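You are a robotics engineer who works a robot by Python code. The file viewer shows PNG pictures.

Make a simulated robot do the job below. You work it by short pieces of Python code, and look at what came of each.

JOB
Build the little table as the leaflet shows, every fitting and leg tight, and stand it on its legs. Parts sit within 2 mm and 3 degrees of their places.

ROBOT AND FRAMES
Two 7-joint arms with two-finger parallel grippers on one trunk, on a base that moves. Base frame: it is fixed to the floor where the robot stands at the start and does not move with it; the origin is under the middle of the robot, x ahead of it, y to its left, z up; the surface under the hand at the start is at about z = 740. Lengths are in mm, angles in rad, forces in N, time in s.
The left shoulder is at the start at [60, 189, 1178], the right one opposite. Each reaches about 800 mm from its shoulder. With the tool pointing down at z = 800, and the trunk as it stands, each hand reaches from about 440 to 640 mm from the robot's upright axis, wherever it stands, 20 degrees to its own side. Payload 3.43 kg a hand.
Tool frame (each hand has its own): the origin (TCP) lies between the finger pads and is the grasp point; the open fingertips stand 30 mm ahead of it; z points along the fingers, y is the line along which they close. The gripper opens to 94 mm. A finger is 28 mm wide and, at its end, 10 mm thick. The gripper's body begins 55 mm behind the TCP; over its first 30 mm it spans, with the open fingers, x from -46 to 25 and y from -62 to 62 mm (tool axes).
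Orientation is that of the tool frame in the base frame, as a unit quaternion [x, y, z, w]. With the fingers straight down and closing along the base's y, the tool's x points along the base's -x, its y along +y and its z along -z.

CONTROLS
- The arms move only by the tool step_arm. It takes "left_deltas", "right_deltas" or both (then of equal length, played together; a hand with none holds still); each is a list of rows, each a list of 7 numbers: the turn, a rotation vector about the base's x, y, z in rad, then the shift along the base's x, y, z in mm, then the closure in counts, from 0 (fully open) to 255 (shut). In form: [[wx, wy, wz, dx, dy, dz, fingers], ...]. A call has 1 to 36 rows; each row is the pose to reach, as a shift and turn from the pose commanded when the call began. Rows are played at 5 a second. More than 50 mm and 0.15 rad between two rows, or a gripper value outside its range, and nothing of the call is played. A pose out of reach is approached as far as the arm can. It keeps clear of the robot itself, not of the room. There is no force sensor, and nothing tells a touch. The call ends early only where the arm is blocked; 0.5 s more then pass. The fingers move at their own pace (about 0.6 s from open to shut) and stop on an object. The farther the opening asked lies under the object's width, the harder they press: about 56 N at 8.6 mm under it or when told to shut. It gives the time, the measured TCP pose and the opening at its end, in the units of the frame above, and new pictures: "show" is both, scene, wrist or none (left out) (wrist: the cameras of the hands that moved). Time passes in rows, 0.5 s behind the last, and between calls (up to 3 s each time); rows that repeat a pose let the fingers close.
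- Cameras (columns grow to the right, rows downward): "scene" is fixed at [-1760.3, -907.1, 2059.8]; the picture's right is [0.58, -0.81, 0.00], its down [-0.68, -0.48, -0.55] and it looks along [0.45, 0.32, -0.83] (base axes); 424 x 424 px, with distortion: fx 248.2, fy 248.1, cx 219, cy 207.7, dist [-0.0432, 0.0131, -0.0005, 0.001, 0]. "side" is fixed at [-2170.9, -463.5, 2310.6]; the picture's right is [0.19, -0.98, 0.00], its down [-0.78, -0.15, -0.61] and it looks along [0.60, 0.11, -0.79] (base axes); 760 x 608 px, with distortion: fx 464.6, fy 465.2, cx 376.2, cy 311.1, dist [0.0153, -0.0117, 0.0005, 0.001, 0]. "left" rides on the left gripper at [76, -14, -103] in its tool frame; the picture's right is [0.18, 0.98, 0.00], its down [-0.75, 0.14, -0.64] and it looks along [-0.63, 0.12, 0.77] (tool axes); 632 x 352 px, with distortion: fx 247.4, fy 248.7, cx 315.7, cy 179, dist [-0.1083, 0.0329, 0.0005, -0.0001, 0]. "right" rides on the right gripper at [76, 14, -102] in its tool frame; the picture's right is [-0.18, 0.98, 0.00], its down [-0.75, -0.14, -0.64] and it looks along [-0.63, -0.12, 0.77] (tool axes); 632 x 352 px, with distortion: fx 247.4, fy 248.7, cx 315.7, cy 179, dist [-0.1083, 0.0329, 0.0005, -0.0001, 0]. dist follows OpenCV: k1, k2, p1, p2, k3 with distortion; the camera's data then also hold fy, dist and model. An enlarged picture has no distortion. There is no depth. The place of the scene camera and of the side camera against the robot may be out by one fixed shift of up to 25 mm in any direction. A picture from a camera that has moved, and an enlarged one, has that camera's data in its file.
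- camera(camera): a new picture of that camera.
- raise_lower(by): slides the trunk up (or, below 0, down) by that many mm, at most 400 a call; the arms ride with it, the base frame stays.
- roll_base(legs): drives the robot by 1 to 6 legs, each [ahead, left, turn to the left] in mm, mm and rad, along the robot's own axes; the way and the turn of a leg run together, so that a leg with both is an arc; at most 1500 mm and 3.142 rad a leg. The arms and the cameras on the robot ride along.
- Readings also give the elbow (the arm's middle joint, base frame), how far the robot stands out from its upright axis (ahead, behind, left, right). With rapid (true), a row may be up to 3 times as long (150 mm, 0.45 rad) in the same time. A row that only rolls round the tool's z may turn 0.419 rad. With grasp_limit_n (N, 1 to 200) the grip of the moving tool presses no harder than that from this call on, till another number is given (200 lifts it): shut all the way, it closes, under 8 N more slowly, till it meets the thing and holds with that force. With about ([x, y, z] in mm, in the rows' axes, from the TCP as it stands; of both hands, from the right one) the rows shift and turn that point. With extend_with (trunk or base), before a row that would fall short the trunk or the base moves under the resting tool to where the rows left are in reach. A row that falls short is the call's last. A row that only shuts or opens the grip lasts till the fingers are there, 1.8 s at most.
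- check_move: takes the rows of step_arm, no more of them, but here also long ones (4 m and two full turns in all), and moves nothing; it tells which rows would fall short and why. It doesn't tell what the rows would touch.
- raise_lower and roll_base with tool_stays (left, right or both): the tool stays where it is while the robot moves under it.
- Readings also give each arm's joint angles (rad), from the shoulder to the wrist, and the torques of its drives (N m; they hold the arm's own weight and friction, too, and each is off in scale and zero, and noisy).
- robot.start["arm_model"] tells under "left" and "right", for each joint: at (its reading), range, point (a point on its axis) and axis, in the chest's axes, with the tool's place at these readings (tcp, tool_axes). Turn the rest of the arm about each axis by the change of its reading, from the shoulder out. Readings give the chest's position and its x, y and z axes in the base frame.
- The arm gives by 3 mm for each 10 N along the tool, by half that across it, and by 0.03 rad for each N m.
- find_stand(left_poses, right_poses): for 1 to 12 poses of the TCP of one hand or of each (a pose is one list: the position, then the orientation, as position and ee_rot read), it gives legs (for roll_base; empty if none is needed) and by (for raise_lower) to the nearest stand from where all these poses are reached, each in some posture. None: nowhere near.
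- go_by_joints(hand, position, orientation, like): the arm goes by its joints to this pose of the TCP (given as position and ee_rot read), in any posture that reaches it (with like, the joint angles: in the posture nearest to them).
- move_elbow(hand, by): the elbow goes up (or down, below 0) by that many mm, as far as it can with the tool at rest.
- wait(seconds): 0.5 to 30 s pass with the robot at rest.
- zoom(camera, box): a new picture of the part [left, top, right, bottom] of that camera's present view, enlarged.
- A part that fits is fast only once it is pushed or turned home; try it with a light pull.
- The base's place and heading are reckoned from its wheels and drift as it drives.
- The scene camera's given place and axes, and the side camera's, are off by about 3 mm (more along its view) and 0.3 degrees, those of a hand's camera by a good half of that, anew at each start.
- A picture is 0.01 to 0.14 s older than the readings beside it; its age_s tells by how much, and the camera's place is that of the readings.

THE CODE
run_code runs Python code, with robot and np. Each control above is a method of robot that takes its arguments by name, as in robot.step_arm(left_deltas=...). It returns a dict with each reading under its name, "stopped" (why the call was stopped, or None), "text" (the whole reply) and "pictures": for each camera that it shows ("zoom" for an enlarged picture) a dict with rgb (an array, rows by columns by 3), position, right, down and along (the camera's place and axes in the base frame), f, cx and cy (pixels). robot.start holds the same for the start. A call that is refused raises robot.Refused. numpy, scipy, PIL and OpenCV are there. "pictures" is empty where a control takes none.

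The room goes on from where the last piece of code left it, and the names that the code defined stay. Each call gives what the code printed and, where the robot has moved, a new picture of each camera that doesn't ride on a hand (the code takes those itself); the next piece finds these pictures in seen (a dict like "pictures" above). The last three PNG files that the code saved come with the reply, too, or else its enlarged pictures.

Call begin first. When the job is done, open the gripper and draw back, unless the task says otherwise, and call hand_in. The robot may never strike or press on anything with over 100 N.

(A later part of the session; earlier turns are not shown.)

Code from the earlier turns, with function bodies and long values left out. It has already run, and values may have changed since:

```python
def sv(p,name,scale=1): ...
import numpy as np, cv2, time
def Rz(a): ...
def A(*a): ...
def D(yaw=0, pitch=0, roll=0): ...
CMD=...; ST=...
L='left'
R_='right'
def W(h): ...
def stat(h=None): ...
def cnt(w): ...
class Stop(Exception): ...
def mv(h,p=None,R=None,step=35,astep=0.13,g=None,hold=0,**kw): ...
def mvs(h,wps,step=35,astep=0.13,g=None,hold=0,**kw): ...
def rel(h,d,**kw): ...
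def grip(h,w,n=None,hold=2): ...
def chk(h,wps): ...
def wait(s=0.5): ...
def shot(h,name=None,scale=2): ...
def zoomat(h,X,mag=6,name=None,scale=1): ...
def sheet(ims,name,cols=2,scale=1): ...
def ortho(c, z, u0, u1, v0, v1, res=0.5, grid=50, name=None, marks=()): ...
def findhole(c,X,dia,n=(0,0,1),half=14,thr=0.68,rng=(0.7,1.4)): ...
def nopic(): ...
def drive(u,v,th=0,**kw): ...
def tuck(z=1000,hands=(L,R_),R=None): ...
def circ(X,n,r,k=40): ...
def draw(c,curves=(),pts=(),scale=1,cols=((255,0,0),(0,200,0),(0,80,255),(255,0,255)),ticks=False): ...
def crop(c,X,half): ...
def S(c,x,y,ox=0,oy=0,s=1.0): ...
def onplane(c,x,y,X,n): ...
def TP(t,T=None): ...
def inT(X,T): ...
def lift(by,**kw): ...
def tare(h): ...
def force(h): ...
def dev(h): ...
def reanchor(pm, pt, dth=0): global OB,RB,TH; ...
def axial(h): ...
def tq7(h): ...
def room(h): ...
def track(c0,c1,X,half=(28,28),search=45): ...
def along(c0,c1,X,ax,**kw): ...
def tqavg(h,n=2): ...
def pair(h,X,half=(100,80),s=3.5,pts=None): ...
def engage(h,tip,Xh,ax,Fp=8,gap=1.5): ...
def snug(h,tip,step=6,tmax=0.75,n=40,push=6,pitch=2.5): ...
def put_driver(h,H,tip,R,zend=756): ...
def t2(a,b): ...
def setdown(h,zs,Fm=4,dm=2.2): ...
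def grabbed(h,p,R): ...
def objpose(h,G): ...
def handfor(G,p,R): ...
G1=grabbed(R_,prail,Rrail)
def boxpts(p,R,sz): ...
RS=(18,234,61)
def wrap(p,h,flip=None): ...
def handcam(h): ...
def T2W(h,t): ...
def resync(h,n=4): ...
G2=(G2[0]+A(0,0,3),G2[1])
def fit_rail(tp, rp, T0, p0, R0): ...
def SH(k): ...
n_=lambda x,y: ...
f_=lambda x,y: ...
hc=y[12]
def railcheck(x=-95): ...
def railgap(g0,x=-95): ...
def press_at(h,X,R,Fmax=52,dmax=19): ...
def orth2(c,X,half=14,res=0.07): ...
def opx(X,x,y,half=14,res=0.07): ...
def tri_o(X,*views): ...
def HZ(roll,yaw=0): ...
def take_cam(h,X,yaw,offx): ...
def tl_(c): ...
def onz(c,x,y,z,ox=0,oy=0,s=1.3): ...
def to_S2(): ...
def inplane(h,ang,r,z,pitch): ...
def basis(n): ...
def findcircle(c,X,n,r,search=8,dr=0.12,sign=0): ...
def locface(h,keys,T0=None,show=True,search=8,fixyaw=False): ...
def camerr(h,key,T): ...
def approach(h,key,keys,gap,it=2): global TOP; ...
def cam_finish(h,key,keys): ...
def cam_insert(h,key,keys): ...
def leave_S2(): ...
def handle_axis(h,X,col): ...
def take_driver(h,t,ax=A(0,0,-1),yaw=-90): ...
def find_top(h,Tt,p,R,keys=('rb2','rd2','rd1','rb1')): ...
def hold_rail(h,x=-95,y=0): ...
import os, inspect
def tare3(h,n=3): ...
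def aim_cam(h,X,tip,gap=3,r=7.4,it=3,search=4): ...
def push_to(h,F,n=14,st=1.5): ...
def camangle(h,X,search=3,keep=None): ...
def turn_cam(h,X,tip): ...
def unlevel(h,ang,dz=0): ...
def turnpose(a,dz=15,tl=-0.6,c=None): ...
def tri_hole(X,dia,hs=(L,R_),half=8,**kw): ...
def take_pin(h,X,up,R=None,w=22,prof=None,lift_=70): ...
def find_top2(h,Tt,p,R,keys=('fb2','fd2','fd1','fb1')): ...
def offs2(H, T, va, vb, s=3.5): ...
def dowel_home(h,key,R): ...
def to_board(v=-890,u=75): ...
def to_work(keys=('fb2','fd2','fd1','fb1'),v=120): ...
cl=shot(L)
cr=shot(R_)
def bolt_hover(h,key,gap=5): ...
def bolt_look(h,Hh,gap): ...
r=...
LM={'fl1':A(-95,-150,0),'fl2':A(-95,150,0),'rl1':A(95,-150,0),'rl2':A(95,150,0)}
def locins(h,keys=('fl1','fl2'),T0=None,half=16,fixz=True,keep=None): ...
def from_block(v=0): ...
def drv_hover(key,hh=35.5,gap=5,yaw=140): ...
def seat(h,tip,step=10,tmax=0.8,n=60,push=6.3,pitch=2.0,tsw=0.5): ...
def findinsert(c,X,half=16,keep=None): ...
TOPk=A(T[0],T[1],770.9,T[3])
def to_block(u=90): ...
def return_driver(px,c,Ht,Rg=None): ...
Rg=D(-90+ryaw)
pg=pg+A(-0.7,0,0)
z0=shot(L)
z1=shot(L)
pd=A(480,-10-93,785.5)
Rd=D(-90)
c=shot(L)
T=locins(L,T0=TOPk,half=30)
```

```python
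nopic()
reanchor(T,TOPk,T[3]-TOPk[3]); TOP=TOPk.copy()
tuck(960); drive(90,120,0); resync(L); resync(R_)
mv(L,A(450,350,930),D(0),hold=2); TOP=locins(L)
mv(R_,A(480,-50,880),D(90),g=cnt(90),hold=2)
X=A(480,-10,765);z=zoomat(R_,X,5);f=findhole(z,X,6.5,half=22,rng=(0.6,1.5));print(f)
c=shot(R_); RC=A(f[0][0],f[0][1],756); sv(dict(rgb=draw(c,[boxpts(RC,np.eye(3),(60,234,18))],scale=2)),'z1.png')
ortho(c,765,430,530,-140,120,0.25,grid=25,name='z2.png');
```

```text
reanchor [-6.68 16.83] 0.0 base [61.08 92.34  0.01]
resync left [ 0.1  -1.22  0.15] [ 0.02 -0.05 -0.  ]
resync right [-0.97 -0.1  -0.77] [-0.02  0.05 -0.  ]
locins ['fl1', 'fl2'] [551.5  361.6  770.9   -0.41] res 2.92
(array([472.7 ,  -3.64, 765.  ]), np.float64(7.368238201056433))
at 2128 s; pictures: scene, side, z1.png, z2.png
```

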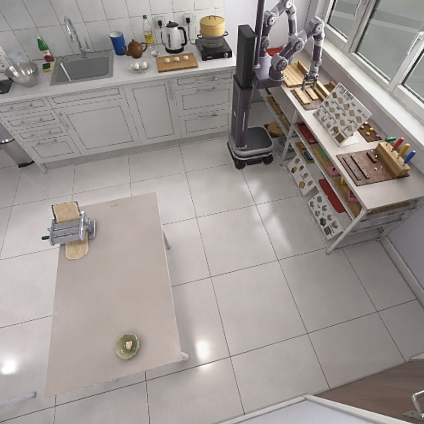

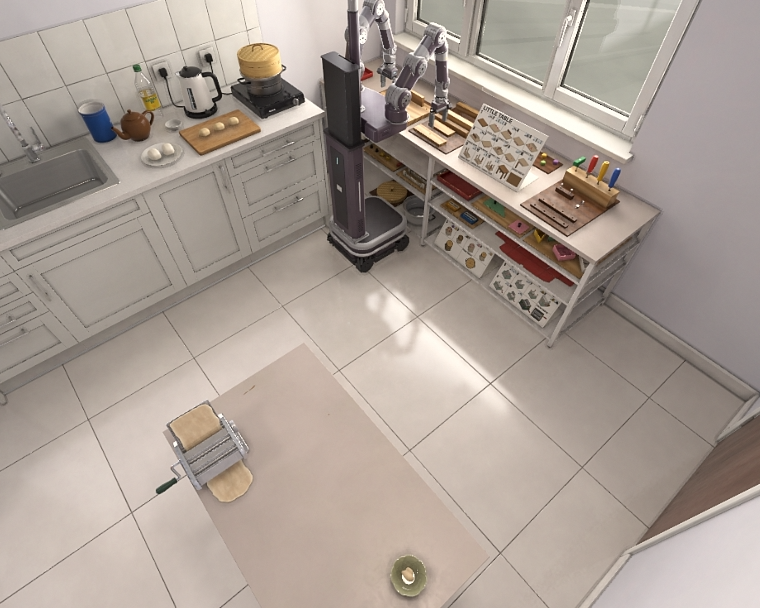

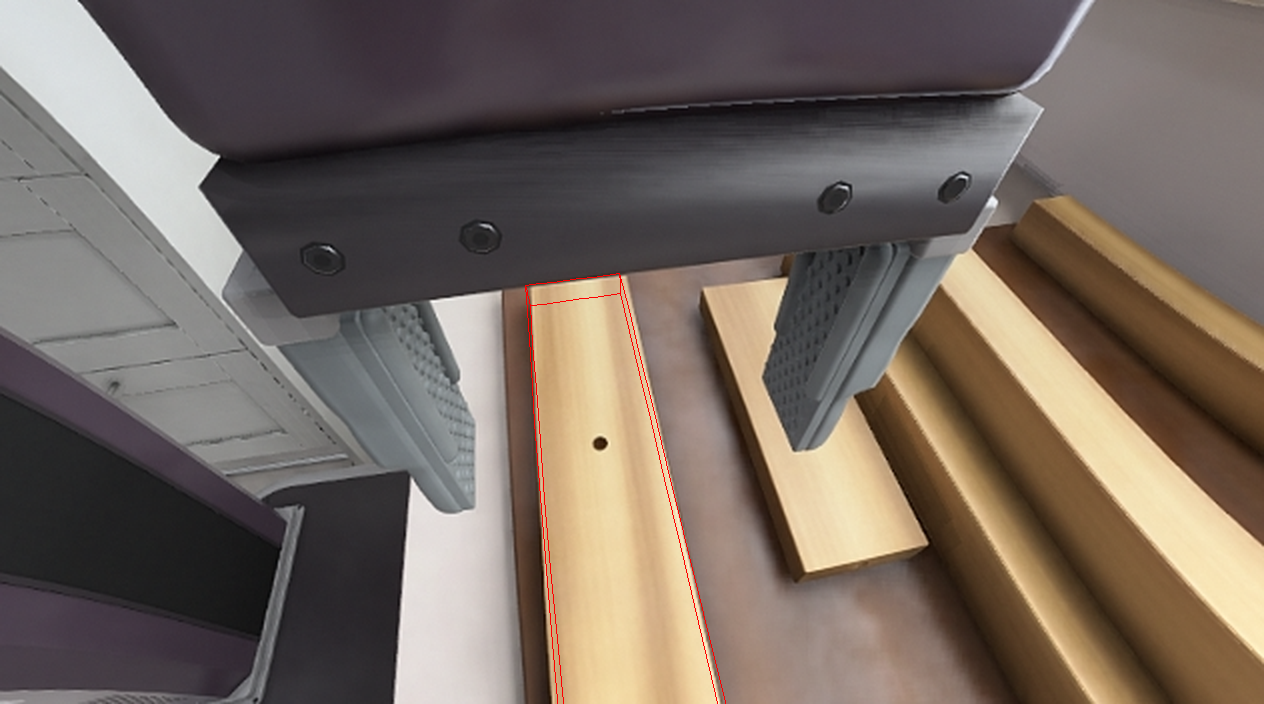

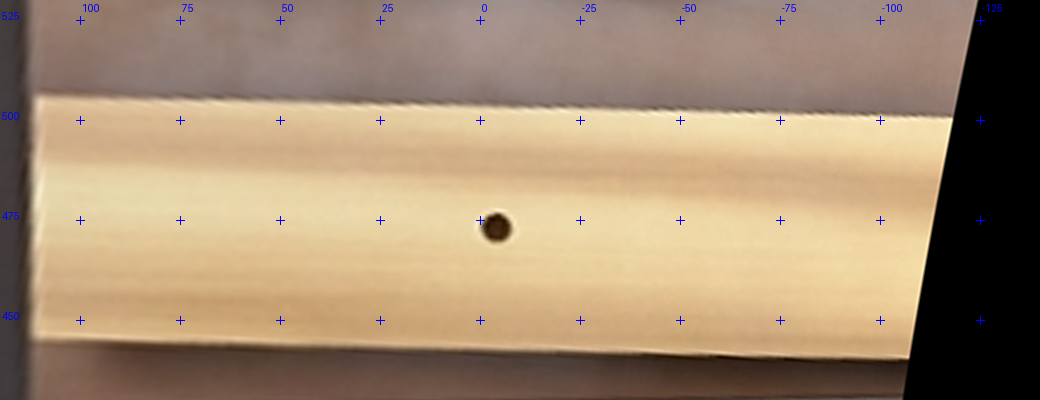

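```python
nopic()
ryaw=-1.3;Rg=D(90+ryaw);pg=RC+Rz(ryaw)@A(0,-64.6,0);pg[2]=779.5
mv(R_,pg+A(0,0,35),Rg,g=cnt(76),hold=1);tare(R_);mv(R_,pg,Rg,step=8,hold=2);print(dev(R_),force(R_))
z=zoomat(R_,A(RC[0],RC[1],765),5);f=findhole(z,A(RC[0],RC[1],765),7.3,half=10);print(f)
print(grip(R_,0,hold=5),dev(R_),force(R_))
mv(R_,pg+A(0,0,30),step=8,hold=1)
Xh=T2W(R_,(-64.6,0,14.5));z=zoomat(R_,Xh,6);t=tl_(z);f=findhole(t,A(-64.6,0,14.5),7.3,half=10);print('hole in hand',f)
if f: G1=(A(f[0][0],0,23.5),G1[1])
mv(L,A(450,400,1080),D(-65),g=cnt(50))
def lvl(h,ang,r,z,pitch,roll):
    p,R=inplane(h,ang,r,z,pitch);return p,R@Rz(roll)
mv(R_,pg+A(0,0,130),step=25)
mvs(R_,[lvl(R_,25,370,960,0,-90),lvl(R_,25,420,945,45,-90),lvl(R_,25,445,930,90,-90)],astep=.1,hold=2);stat()
pr,Rr=objpose(R_,G1);print(pr,Rr)
pL,RL=handfor(G2,pr,Rr);print(pL,RL,chk(L,[(pL+A(0,0,70),RL),(pL,RL)]))
```

```text
[-0.18  1.63  1.  ] [ 0.61  0.75 -1.58]
None
59.5 [0.03 1.27 0.9 ] [-1.35  0.23  1.01]
hole in hand None
left p [ 448.89  401.56 1079.7 ] err [-1.11  1.56 -0.3 ] rerr [-0.04 -0.23  0.16] w 50.0 q [ 0.31  0.07  0.13  2.03  0.    0.91 -1.44]
right p [552.24 118.52 928.7 ] err [-0.31  0.77 -1.3 ] rerr [ 0.05 -0.17  0.12] w 0.1 q [-0.44  0.95  0.48  2.03  0.   -1.89 -1.57]
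base [ 91.83 116.9   -0.01] chest z 1115.7 t 2142.0
[546.54 186.25 929.95] [[-0.91  0.42  0.  ]
 [-0.42 -0.91 -0.  ]
 [-0.   -0.    1.  ]]
[546.54 186.25 963.45] [[-0.42  0.91 -0.  ]
 [ 0.91  0.42  0.  ]
 [ 0.    0.   -1.  ]] every row is in reach
at 2142 s; pictures: scene, side
```

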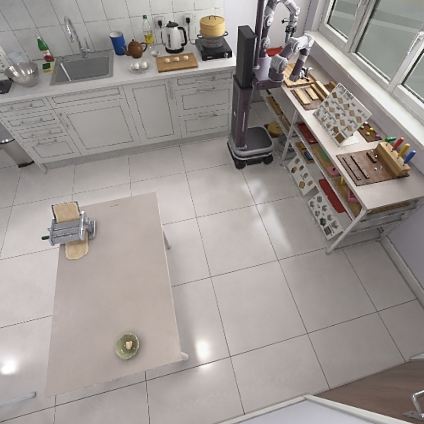

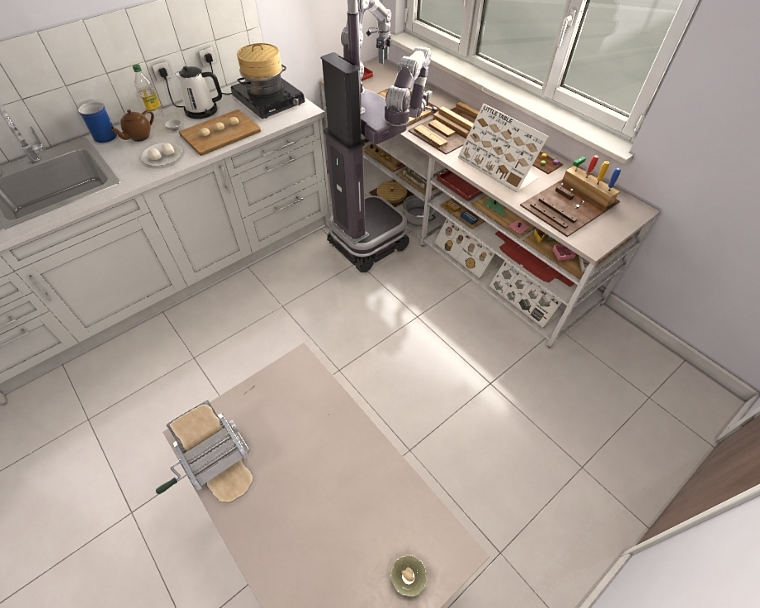

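```python
nopic()
sv(t,'z3.png',1.5)
mvs(R_,[lvl(R_,25,420,945,45,-90),lvl(R_,25,370,960,0,-90)],astep=.1)
mv(R_,A(480,-50,880),D(90),g=cnt(90),hold=2)
c=shot(R_); sv(dict(rgb=draw(c,[boxpts(RC,Rz(ryaw),(60,234,18))],scale=2)),'z1.png')
ortho(c,765,420,640,-160,120,0.3,grid=25,name='z2.png');
```

```text
at 2147 s; pictures: scene, side, z3.png, z1.png, z2.png
```

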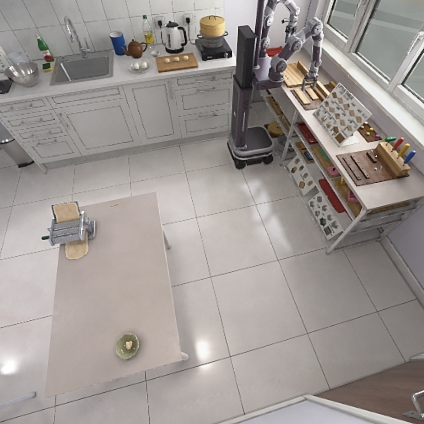

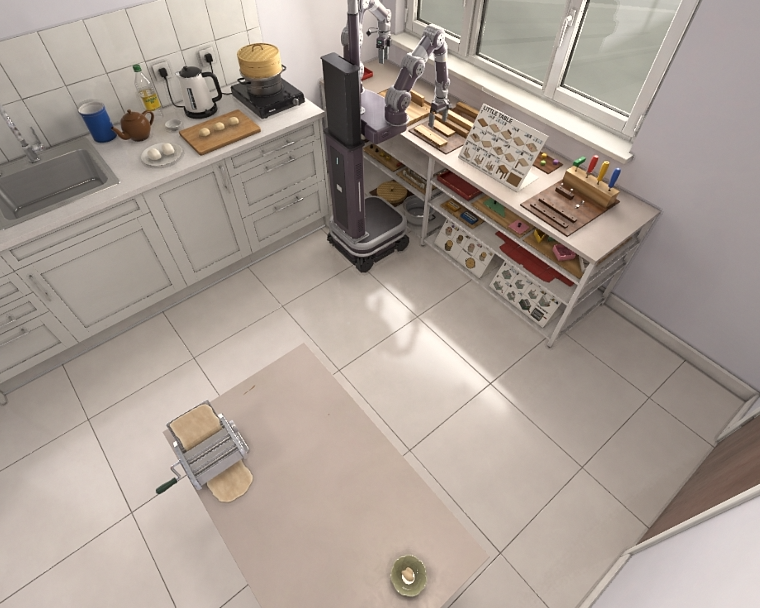

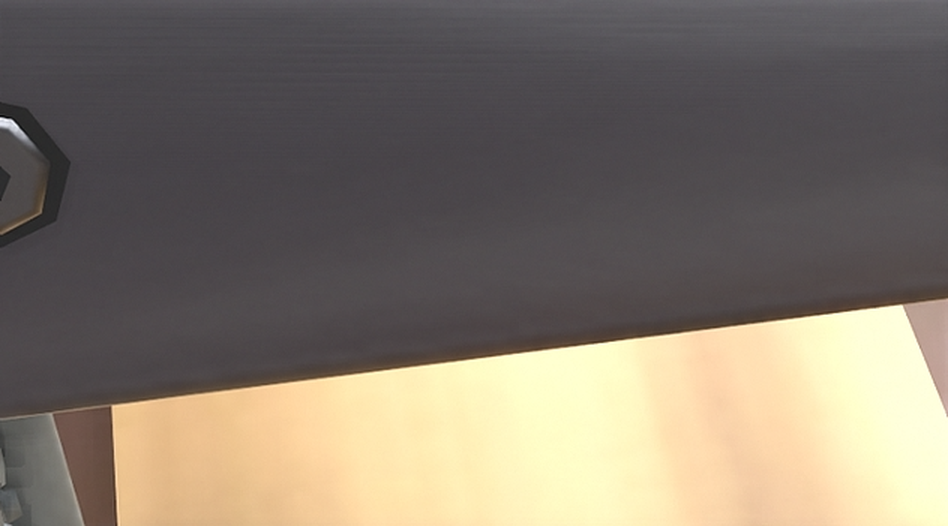

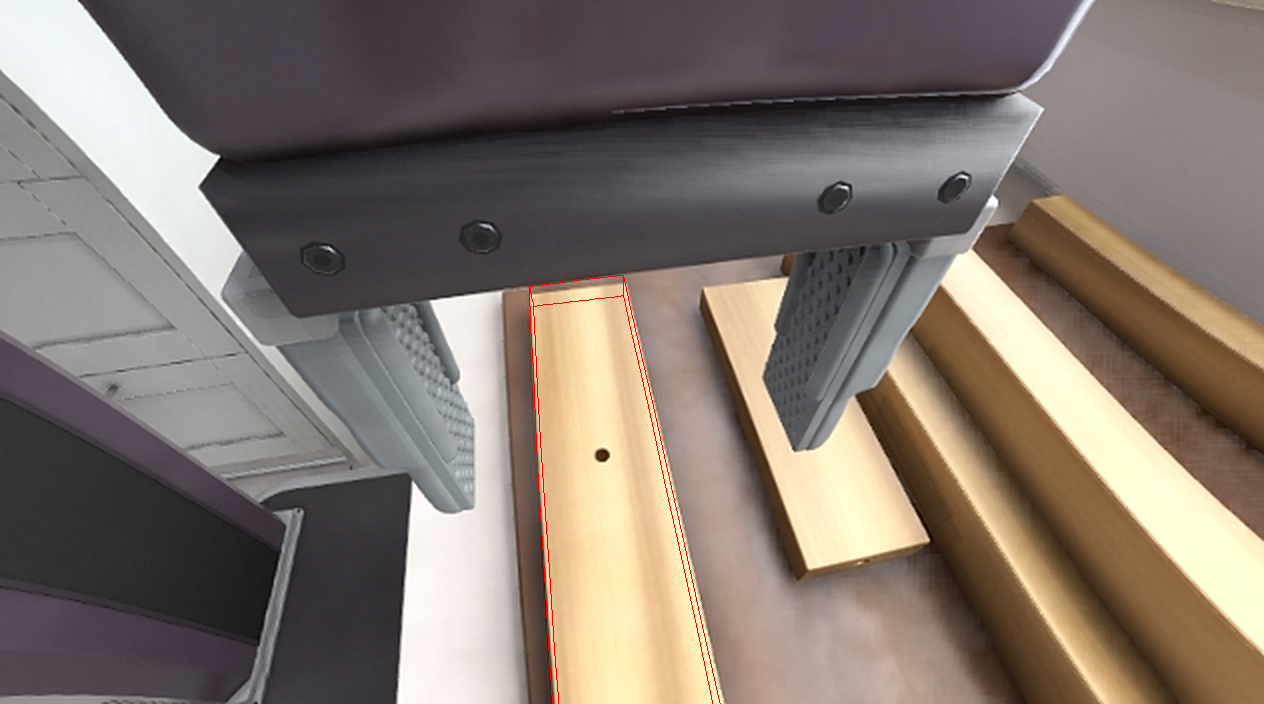

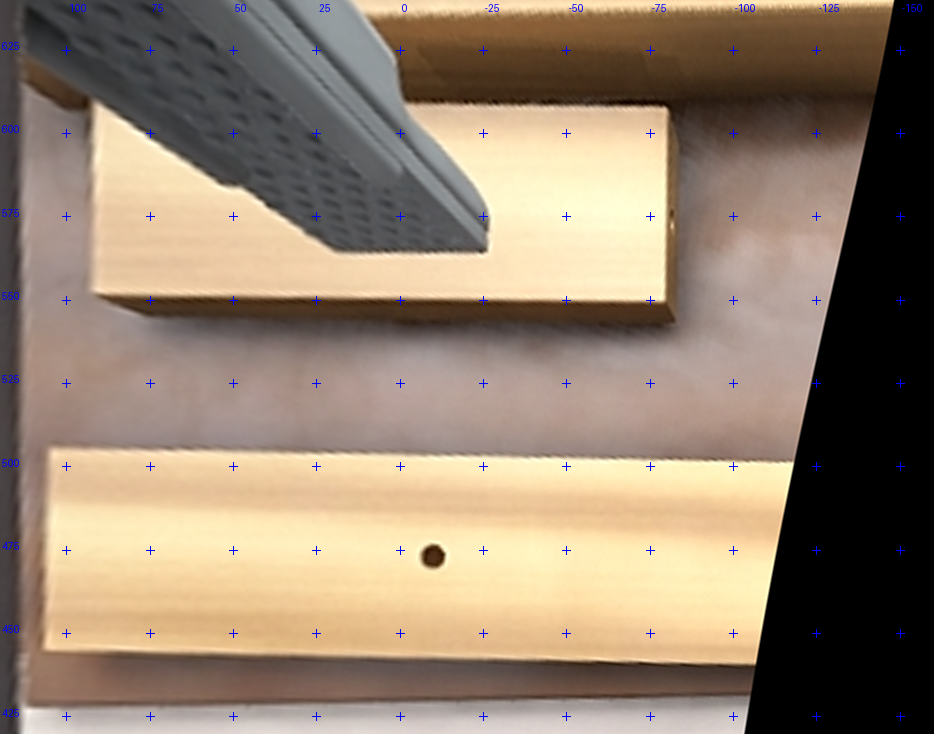

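```python
nopic()
for zz in (14.5,20,25,30):
    a1=onplane(*S(t,113,410,s=1.5),(0,0,zz),(0,0,1));a2=onplane(*S(t,115,520,s=1.5),(0,0,zz),(0,0,1));b1=onplane(*S(t,905,306,s=1.5),(0,0,zz),(0,0,1));b2=onplane(*S(t,947,413,s=1.5),(0,0,zz),(0,0,1))
    print(zz,a1,a2,b1,b2)
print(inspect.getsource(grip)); print({k:v for k,v in ST.items() if 'grasp' in k or 'limit' in k})
r=robot.wait(seconds=0.5);print(r['text'])
```

```text
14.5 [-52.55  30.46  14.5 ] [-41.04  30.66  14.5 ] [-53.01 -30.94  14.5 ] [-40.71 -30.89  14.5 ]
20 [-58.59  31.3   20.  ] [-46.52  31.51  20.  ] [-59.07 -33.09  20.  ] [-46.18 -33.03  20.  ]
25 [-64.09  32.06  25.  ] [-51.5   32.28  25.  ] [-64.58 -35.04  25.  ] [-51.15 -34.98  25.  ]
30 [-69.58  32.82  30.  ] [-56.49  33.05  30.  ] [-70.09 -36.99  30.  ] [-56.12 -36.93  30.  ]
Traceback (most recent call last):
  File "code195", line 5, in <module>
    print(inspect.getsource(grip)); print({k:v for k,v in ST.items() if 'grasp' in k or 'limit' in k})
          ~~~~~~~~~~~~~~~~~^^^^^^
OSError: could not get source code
at 2147 s; pictures: none, as the robot has not moved
```

```python
nopic()
X=A(473,-10,765);z=zoomat(R_,X,5);f=findhole(z,X,7.3,half=15);print(f);RC=A(f[0][0],f[0][1],756)
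OFF=38.
ryaw=-1.2;Rg=D(90+ryaw);pg=RC+Rz(ryaw)@A(0,-OFF,0);pg[2]=777.8
mv(R_,pg+A(0,0,35),Rg,g=cnt(76),hold=1);tare(R_);mv(R_,pg,Rg,step=8,hold=2);print(dev(R_),force(R_))
print(grip(R_,0,hold=6,n=200),dev(R_),force(R_))
def railpitch():
    z=tl_(zoomat(R_,T2W(R_,(-OFF,0,13)),6));f=findhole(z,A(-OFF,0,13),7.3,half=10);return None if f is None else f[0]
print(railpitch())
mv(R_,pg+A(0,0,8),step=4,hold=2)
for i in range(4):
    wait(2.0);print(W(R_),railpitch(),force(R_))
sv(shot(R_),'z1.png',2)
```

```text
(array([472.83,  -9.26, 765.  ]), np.float64(7.3621876789019645))
[-0.31  0.66  2.6 ] [-1.28 -0.24 -5.62]
59.4 [-0.67  0.46  2.6 ] [-3.   -0.06 -4.27]
[-36.86   0.1   13.  ]
59.4 [-36.84   0.12  13.  ] [-1.8   2.3   3.27]
59.4 [-36.84   0.12  13.  ] [-0.74  1.33  3.18]
59.4 [-36.84   0.12  13.  ] [-1.24  0.94  2.1 ]
59.4 [-36.84   0.12  13.  ] [-1.67  0.54  3.43]
at 2160 s; pictures: scene, side, z1.png
```

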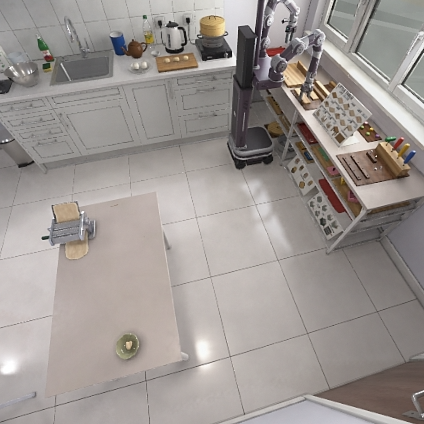

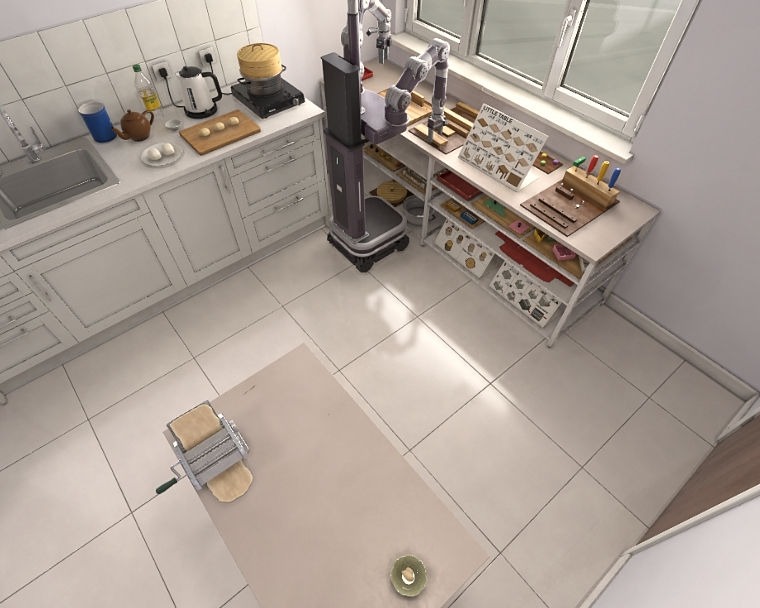

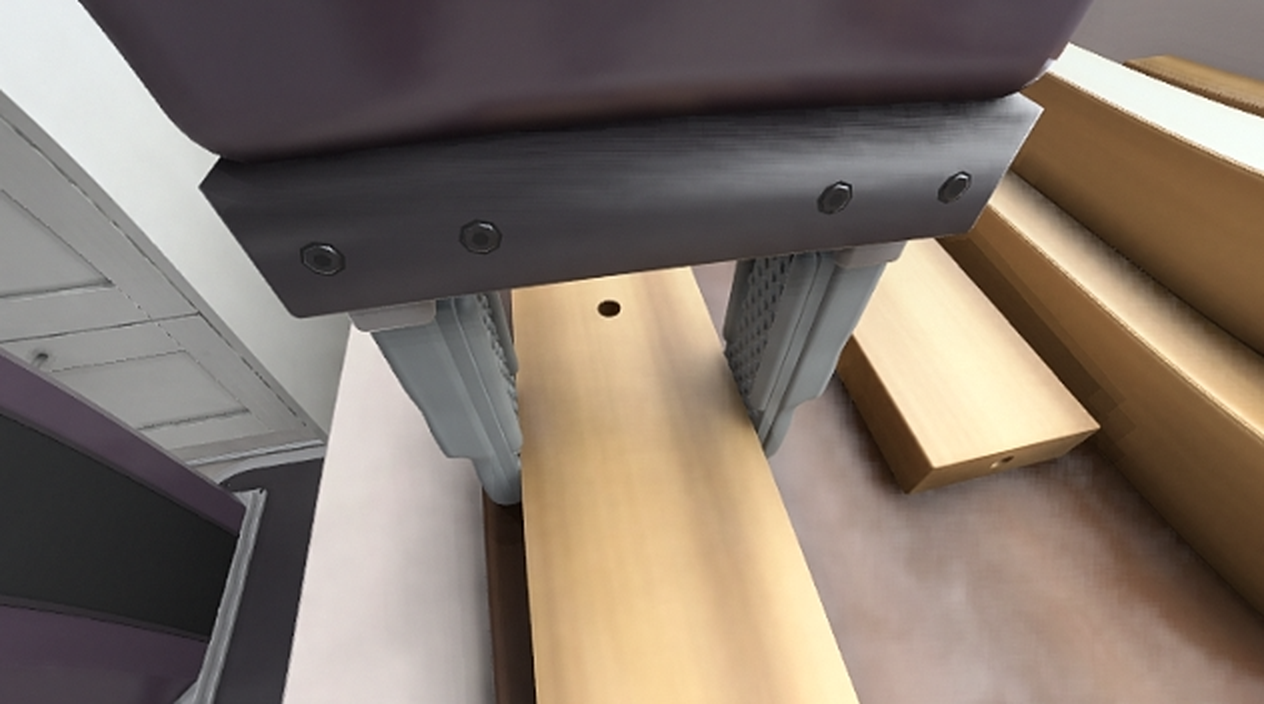

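```python
nopic()
G1=(A(-36.8-0.3,0,22.0),G1[1])
def held(h,w,tol=2.5):
    if abs(W(h)-w)>tol: raise Stop('lost? w=%.1f'%W(h))
for dz in (30,60,100,130):
    mv(R_,pg+A(0,0,dz),step=10,hold=1);held(R_,59.4);print(dz,railpitch())
for wp in (lvl(R_,12,350,930,0,-90),lvl(R_,25,370,950,0,-90),lvl(R_,25,420,945,45,-90),lvl(R_,25,445,930,90,-90)):
    mv(R_,*wp,step=15,astep=.06,hold=1);held(R_,59.4);print(railpitch())
pr,Rr=objpose(R_,G1);print(pr)
G2=(A(-24,0,33.5),G2[1])
pL,RL=handfor(G2,pr,Rr);print(pL,inT(pL,np.r_[pr,25+180]),chk(L,[(pL+A(0,0,70),RL),(pL,RL)]))
```

```text
30 [-36.87   0.09  13.  ]
60 [-36.86   0.09  13.  ]
100 [-36.88   0.07  13.  ]
130 [-36.88   0.07  13.  ]
[-36.89   0.1   13.  ]
[-36.85   0.08  13.  ]
[-36.78   0.02  13.  ]
None
[555.84 161.97 930.  ]
[545.7  183.72 963.5 ] [  0.  -24.   33.5] every row is in reach
at 2174 s; pictures: scene, side
```

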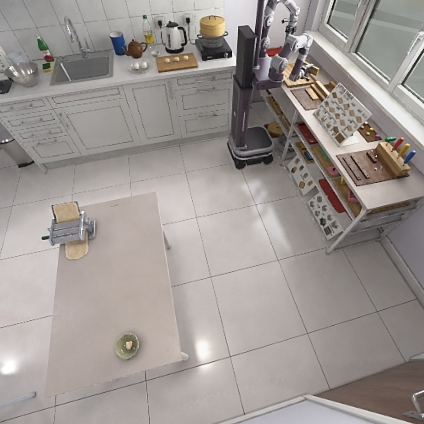

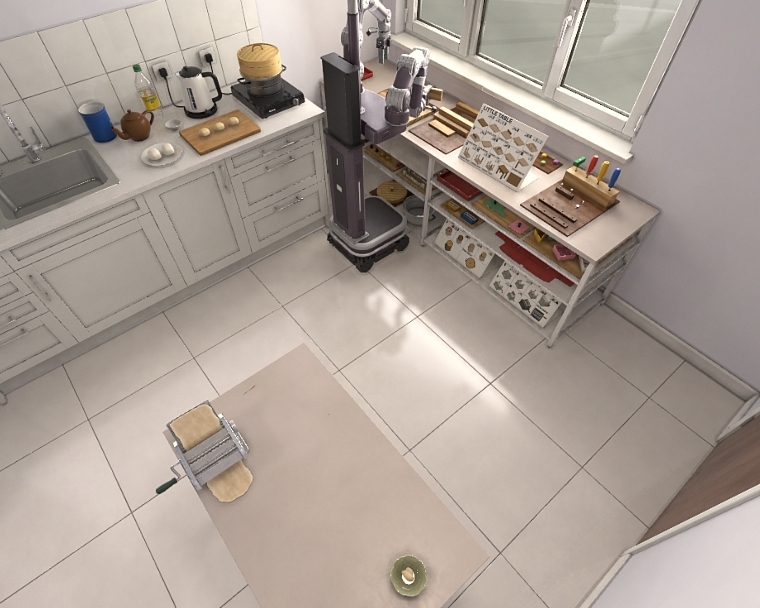

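```python
nopic()
held(R_,59.4)
mv(L,pL+A(0,0,110),RL,g=cnt(46)); mv(L,pL+A(0,0,42),RL,step=15,hold=2)
RS=(18,232,60)
cl=shot(L);cr=shot(R_);bx=[boxpts(pr,Rr,RS),circ(pr+Rr@A(9,0,0),Rr[:,0],3.7)]
sheet([draw(cl,bx,scale=2),draw(cr,bx,scale=2)],'z1.png',1);stat()
```

```text
Traceback (most recent call last):
  File "code198", line 3, in <module>
    mv(L,pL+A(0,0,110),RL,g=cnt(46)); mv(L,pL+A(0,0,42),RL,step=15,hold=2)
    ~~^^^^^^^^^^^^^^^^^^^^^^^^^^^^^^
Stop: CHECK: left hand would fall short: row 6, 7 (row 6: joint 6 at its end (1 is at the shoulder); short by 12.0 mm and 0.0 rad; the last pose is in reach with the trunk moved by 50.0 mm; with extend_with the robot looks for a place from which the rows are in reach)
at 2174 s; pictures: scene, side
```

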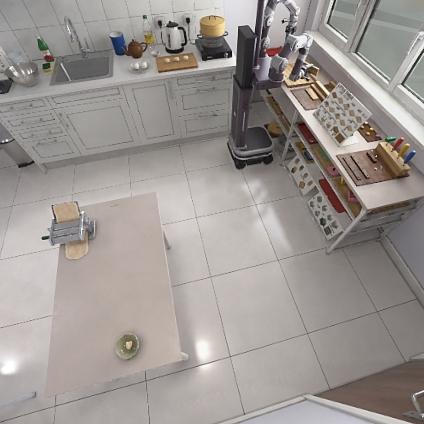

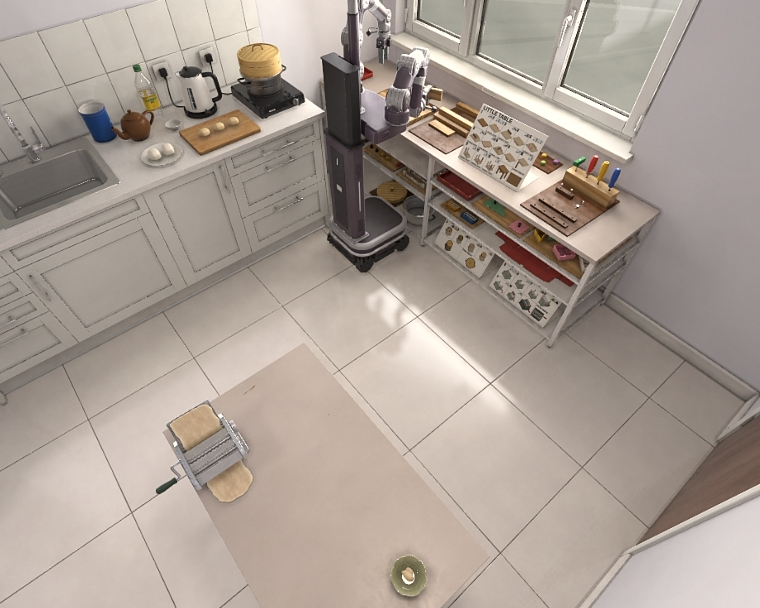

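```python
nopic()
mv(L,pL+A(-30,70,70),RL,g=cnt(46)); mv(L,pL+A(0,0,60),RL,step=20); mv(L,pL+A(0,0,42),RL,step=15,hold=2)
RS=(18,232,60)
cl=shot(L);cr=shot(R_);bx=[boxpts(pr,Rr,RS),circ(pr+Rr@A(9,0,0),Rr[:,0],3.7)]
sheet([draw(cl,bx,scale=2),draw(cr,bx,scale=2)],'z1.png',1);stat()
```

```text
left p [ 544.96  185.03 1003.5 ] err [-0.74  1.31 -2.  ] rerr [-0.02 -0.11  0.16] w 45.9 q [-0.3   0.45  0.17  1.7   0.    0.82 -0.83]
right p [550.33 118.78 931.4 ] err [-1.25 -0.27  1.4 ] rerr [-0.16  0.44  0.07] w 59.4 q [-0.45  0.81  0.68  1.92  0.01 -1.83 -1.57]
base [ 91.83 116.9   -0.01] chest z 1116.1 t 2177.9
at 2178 s; pictures: scene, side, z1.png
```

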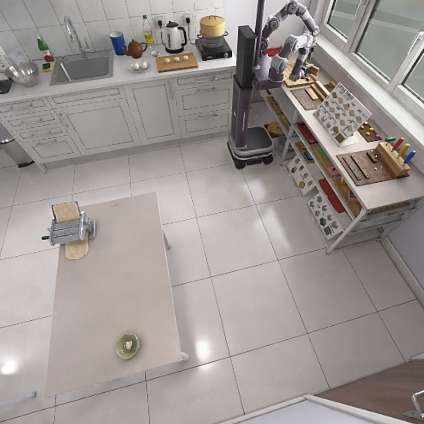

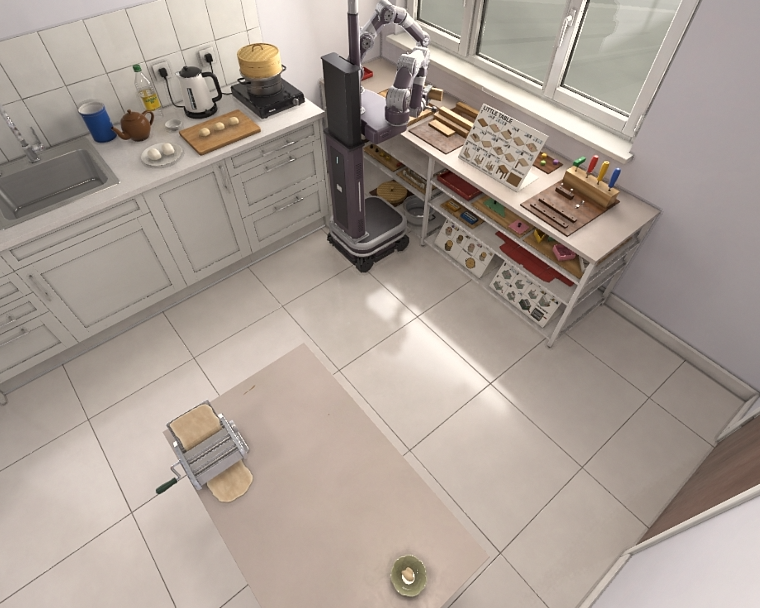

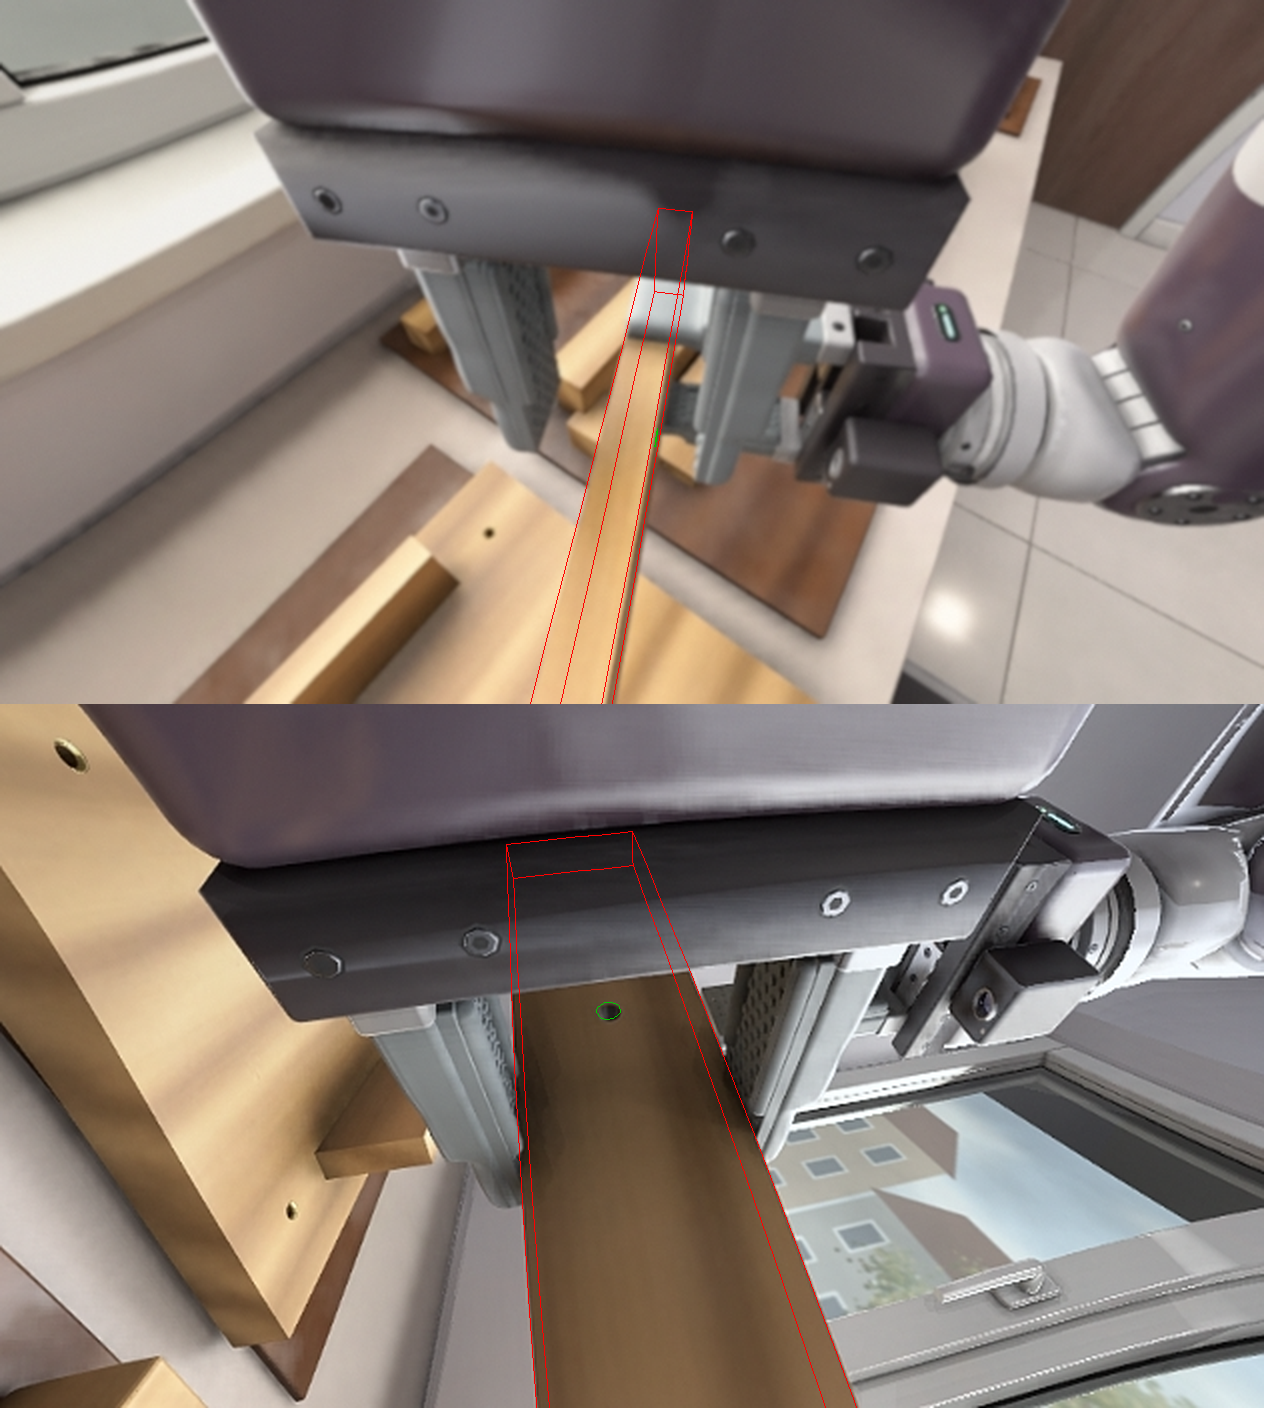

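```python
nopic()
tare(L);tare(R_)
mv(L,pL+A(0,0,3),RL,step=8,hold=2);print(dev(L),force(L),dev(R_))
print(grip(L,0,hold=5),dev(L),force(L),dev(R_),force(R_))
if abs(W(L)-17.5)<1.2:
    grip(R_,84,hold=4); rel(R_,-CMD[R_][1][:,2]*45,step=10,hold=1); held(L,17.5)
    mv(R_,*lvl(R_,10,390,930,80,-90),step=20); 
    sv(shot(R_),'z1.png',2); stat()
```

```text
[-1.23  1.53  0.9 ] [ 1.7   0.44 -1.82] [-1.25 -0.27  1.4 ]
17.0 [-1.45  1.04  0.8 ] [ 1.48 -0.18 -0.03] [-1.11 -0.41  1.3 ] [ 0.44  0.21 -1.79]
left p [546.41 183.51 966.7 ] err [ 0.71 -0.21  0.2 ] rerr [0.02 0.11 0.16] w 17.0 q [-0.3   0.51  0.2   1.71  0.    0.72 -0.83]
right p [533.28  -1.15 929.1 ] err [ 0.17 -0.32 -0.9 ] rerr [ 0.31 -0.16  0.09] w 84.6 q [-0.19  0.53  0.96  1.99  0.01 -1.74 -1.57]
base [ 91.83 116.9   -0.01] chest z 1116.1 t 2185.9
at 2186 s; pictures: scene, side, z1.png
```

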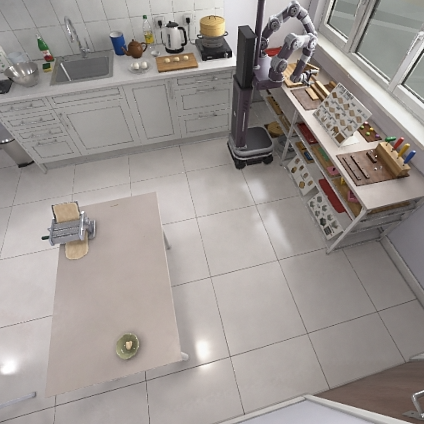

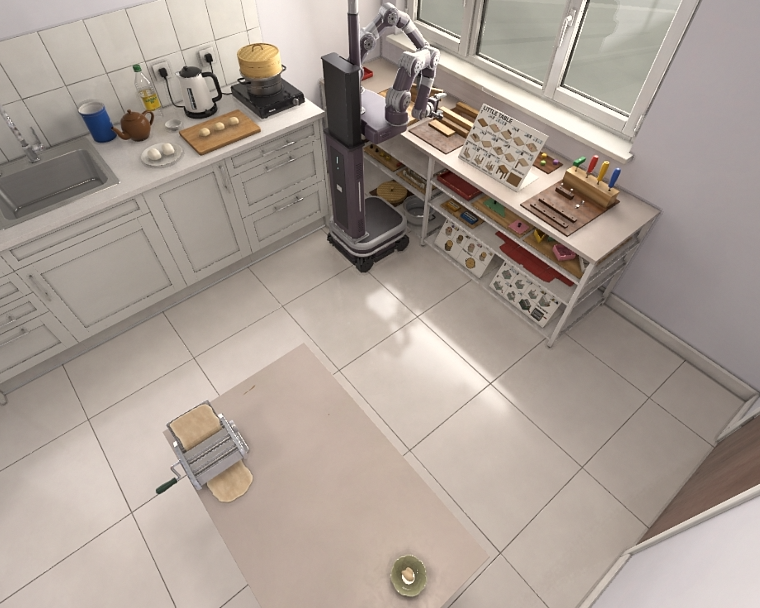

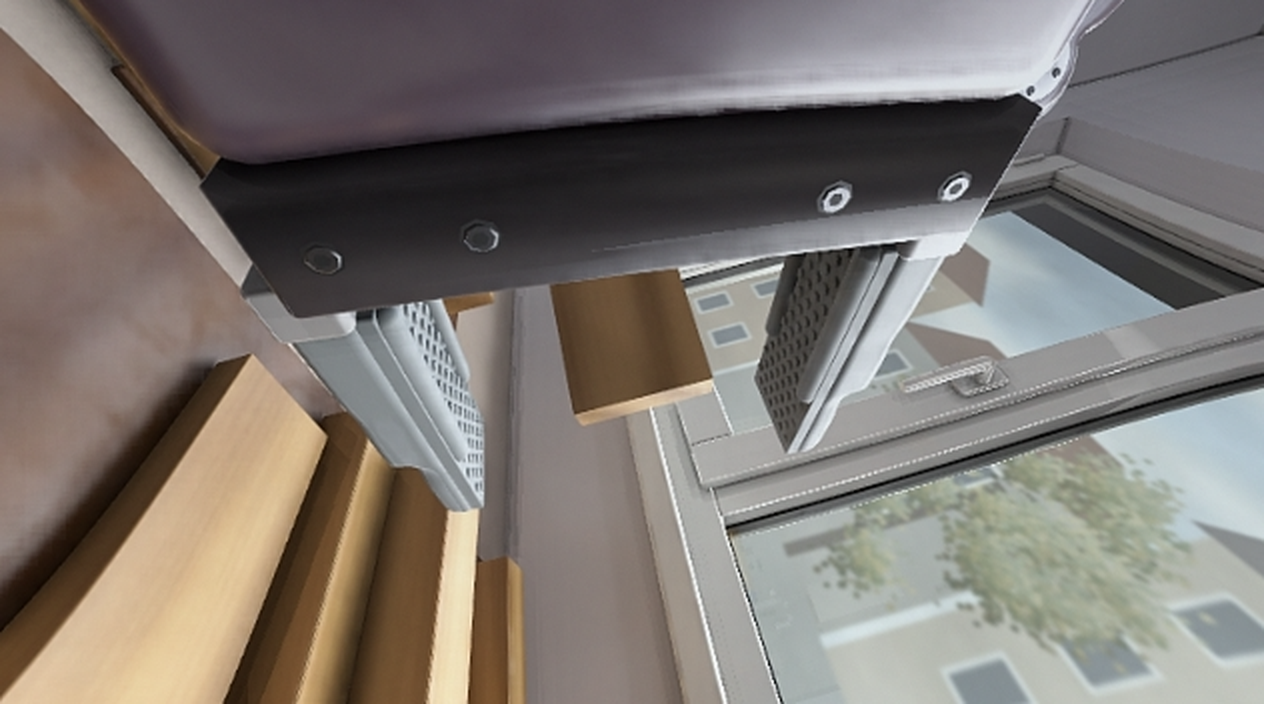

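```python
nopic()
G2=(A(-24,0,34.5),G2[1])
mvs(R_,[lvl(R_,10,380,945,45,-90)],astep=.1); mv(R_,*lvl(R_,10,370,950,30,0))
mv(L,A(480,330,935),D(-65),step=20); held(L,17.2); mv(L,A(470,336,925),D(0),astep=.1); mv(L,A(460,336,915),D(90),astep=.1,hold=1); held(L,17.2)
T=locins(L,('fl2','rl2'))
gap=37
pL,RL=handfor(G2,TP((-95,0,30+gap)),Rz(TOP[3])); mv(L,pL,RL,step=12,hold=2); T=locins(L,('fl2','rl2'))
mv(R_,A(385,150,900),D(50,45),g=cnt(94)); mv(R_,A(400,212,860),D(58,45),step=15,hold=2)
pr,Rr=objpose(L,G2)
cl=shot(L);cr=shot(R_);bx=[boxpts(pr,Rr,RS)]+[circ(pr+Rr@A(-9,y,hc),Rr[:,0],7.4) for y in (-85,85)]
pts=[TP((-95,y,zz)) for y,zz in ((-85,27.4),(85,27.4),(-42,14),(42,14))]
sheet([draw(cl,bx,scale=2),draw(cr,bx,pts,scale=2)],'z1.png',1);stat()
```

```text
locins: only ['rl2']
locins: only ['rl2']
left p [455.61 338.82 871.8 ] err [-0.72  0.54 -0.6 ] rerr [-0.11  0.05 -0.23] w 17.0 q [0.11 0.41 0.49 2.01 0.01 0.23 1.45]
right p [400.17 213.17 860.6 ] err [0.17 1.17 0.6 ] rerr [ 0.01 -0.02  0.13] w 93.6 q [-0.75  0.42  0.82  1.99 -0.25 -0.88 -0.03]
base [ 91.83 116.9   -0.01] chest z 1116.2 t 2204.5
at 2204 s; pictures: scene, side, z1.png
```

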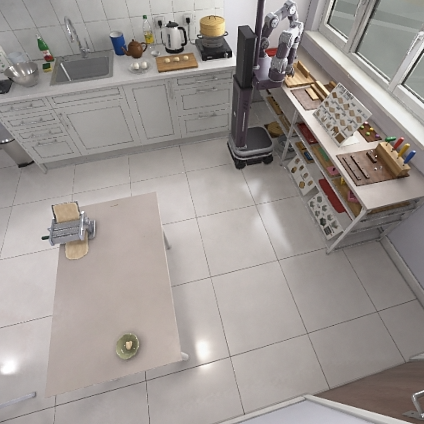

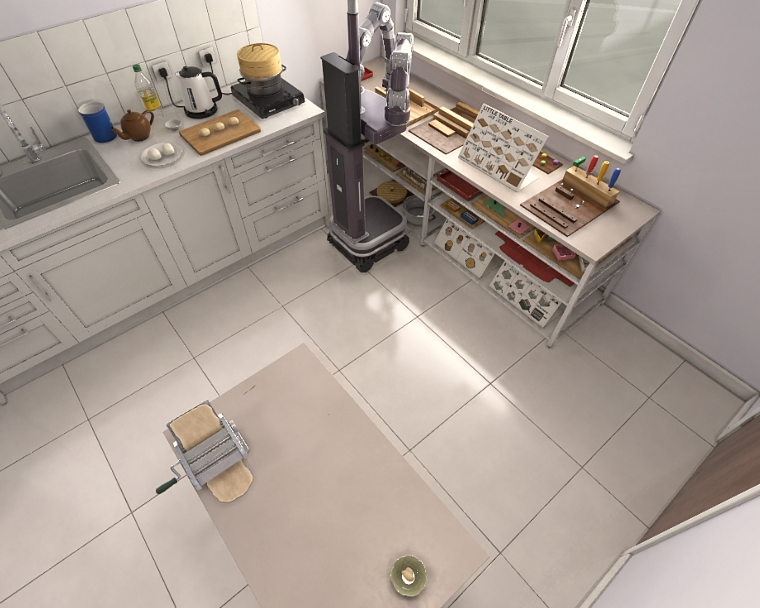

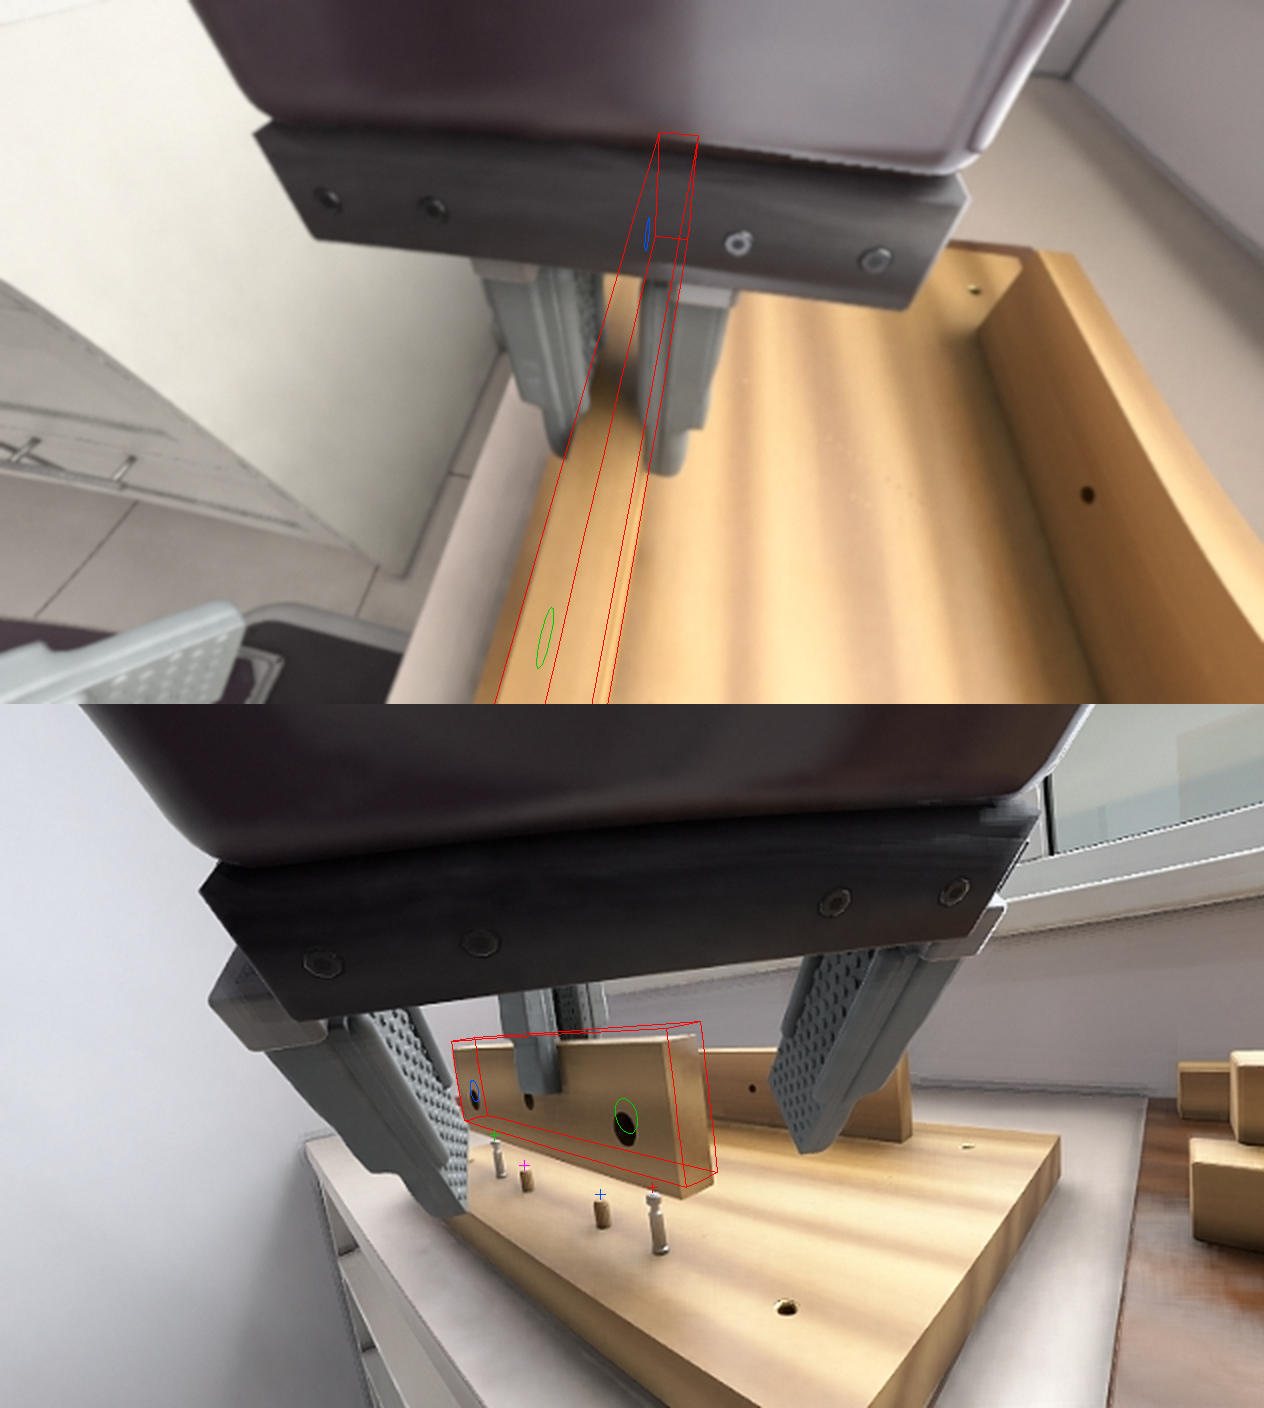

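```python
nopic()
za=zoomat(R_,TP((-100,-98,42)),2.6); zb=zoomat(R_,TP((-100,62,45)),4)
za=crop(za,TP((-100,-98,42)),(140,176)); zb=crop(zb,TP((-100,62,45)),(140,176))
sheet([draw(za,[],scale=2.6),draw(zb,[],scale=2.6)],'z1.png',2)
zc=zoomat(R_,TP((-95,-150,0)),6);print(findinsert(zc,TP((-95,-150,0)))[0]-TP((-95,-150,0)))
zl=zoomat(L,TP(LM['rl2']),6);print(findinsert(zl,TP(LM['rl2']))[0]-TP(LM['rl2']))
```

```text
[-3.06 -2.18  0.  ]
[1.94 0.7  0.  ]
at 2204 s; pictures: z1.png
```

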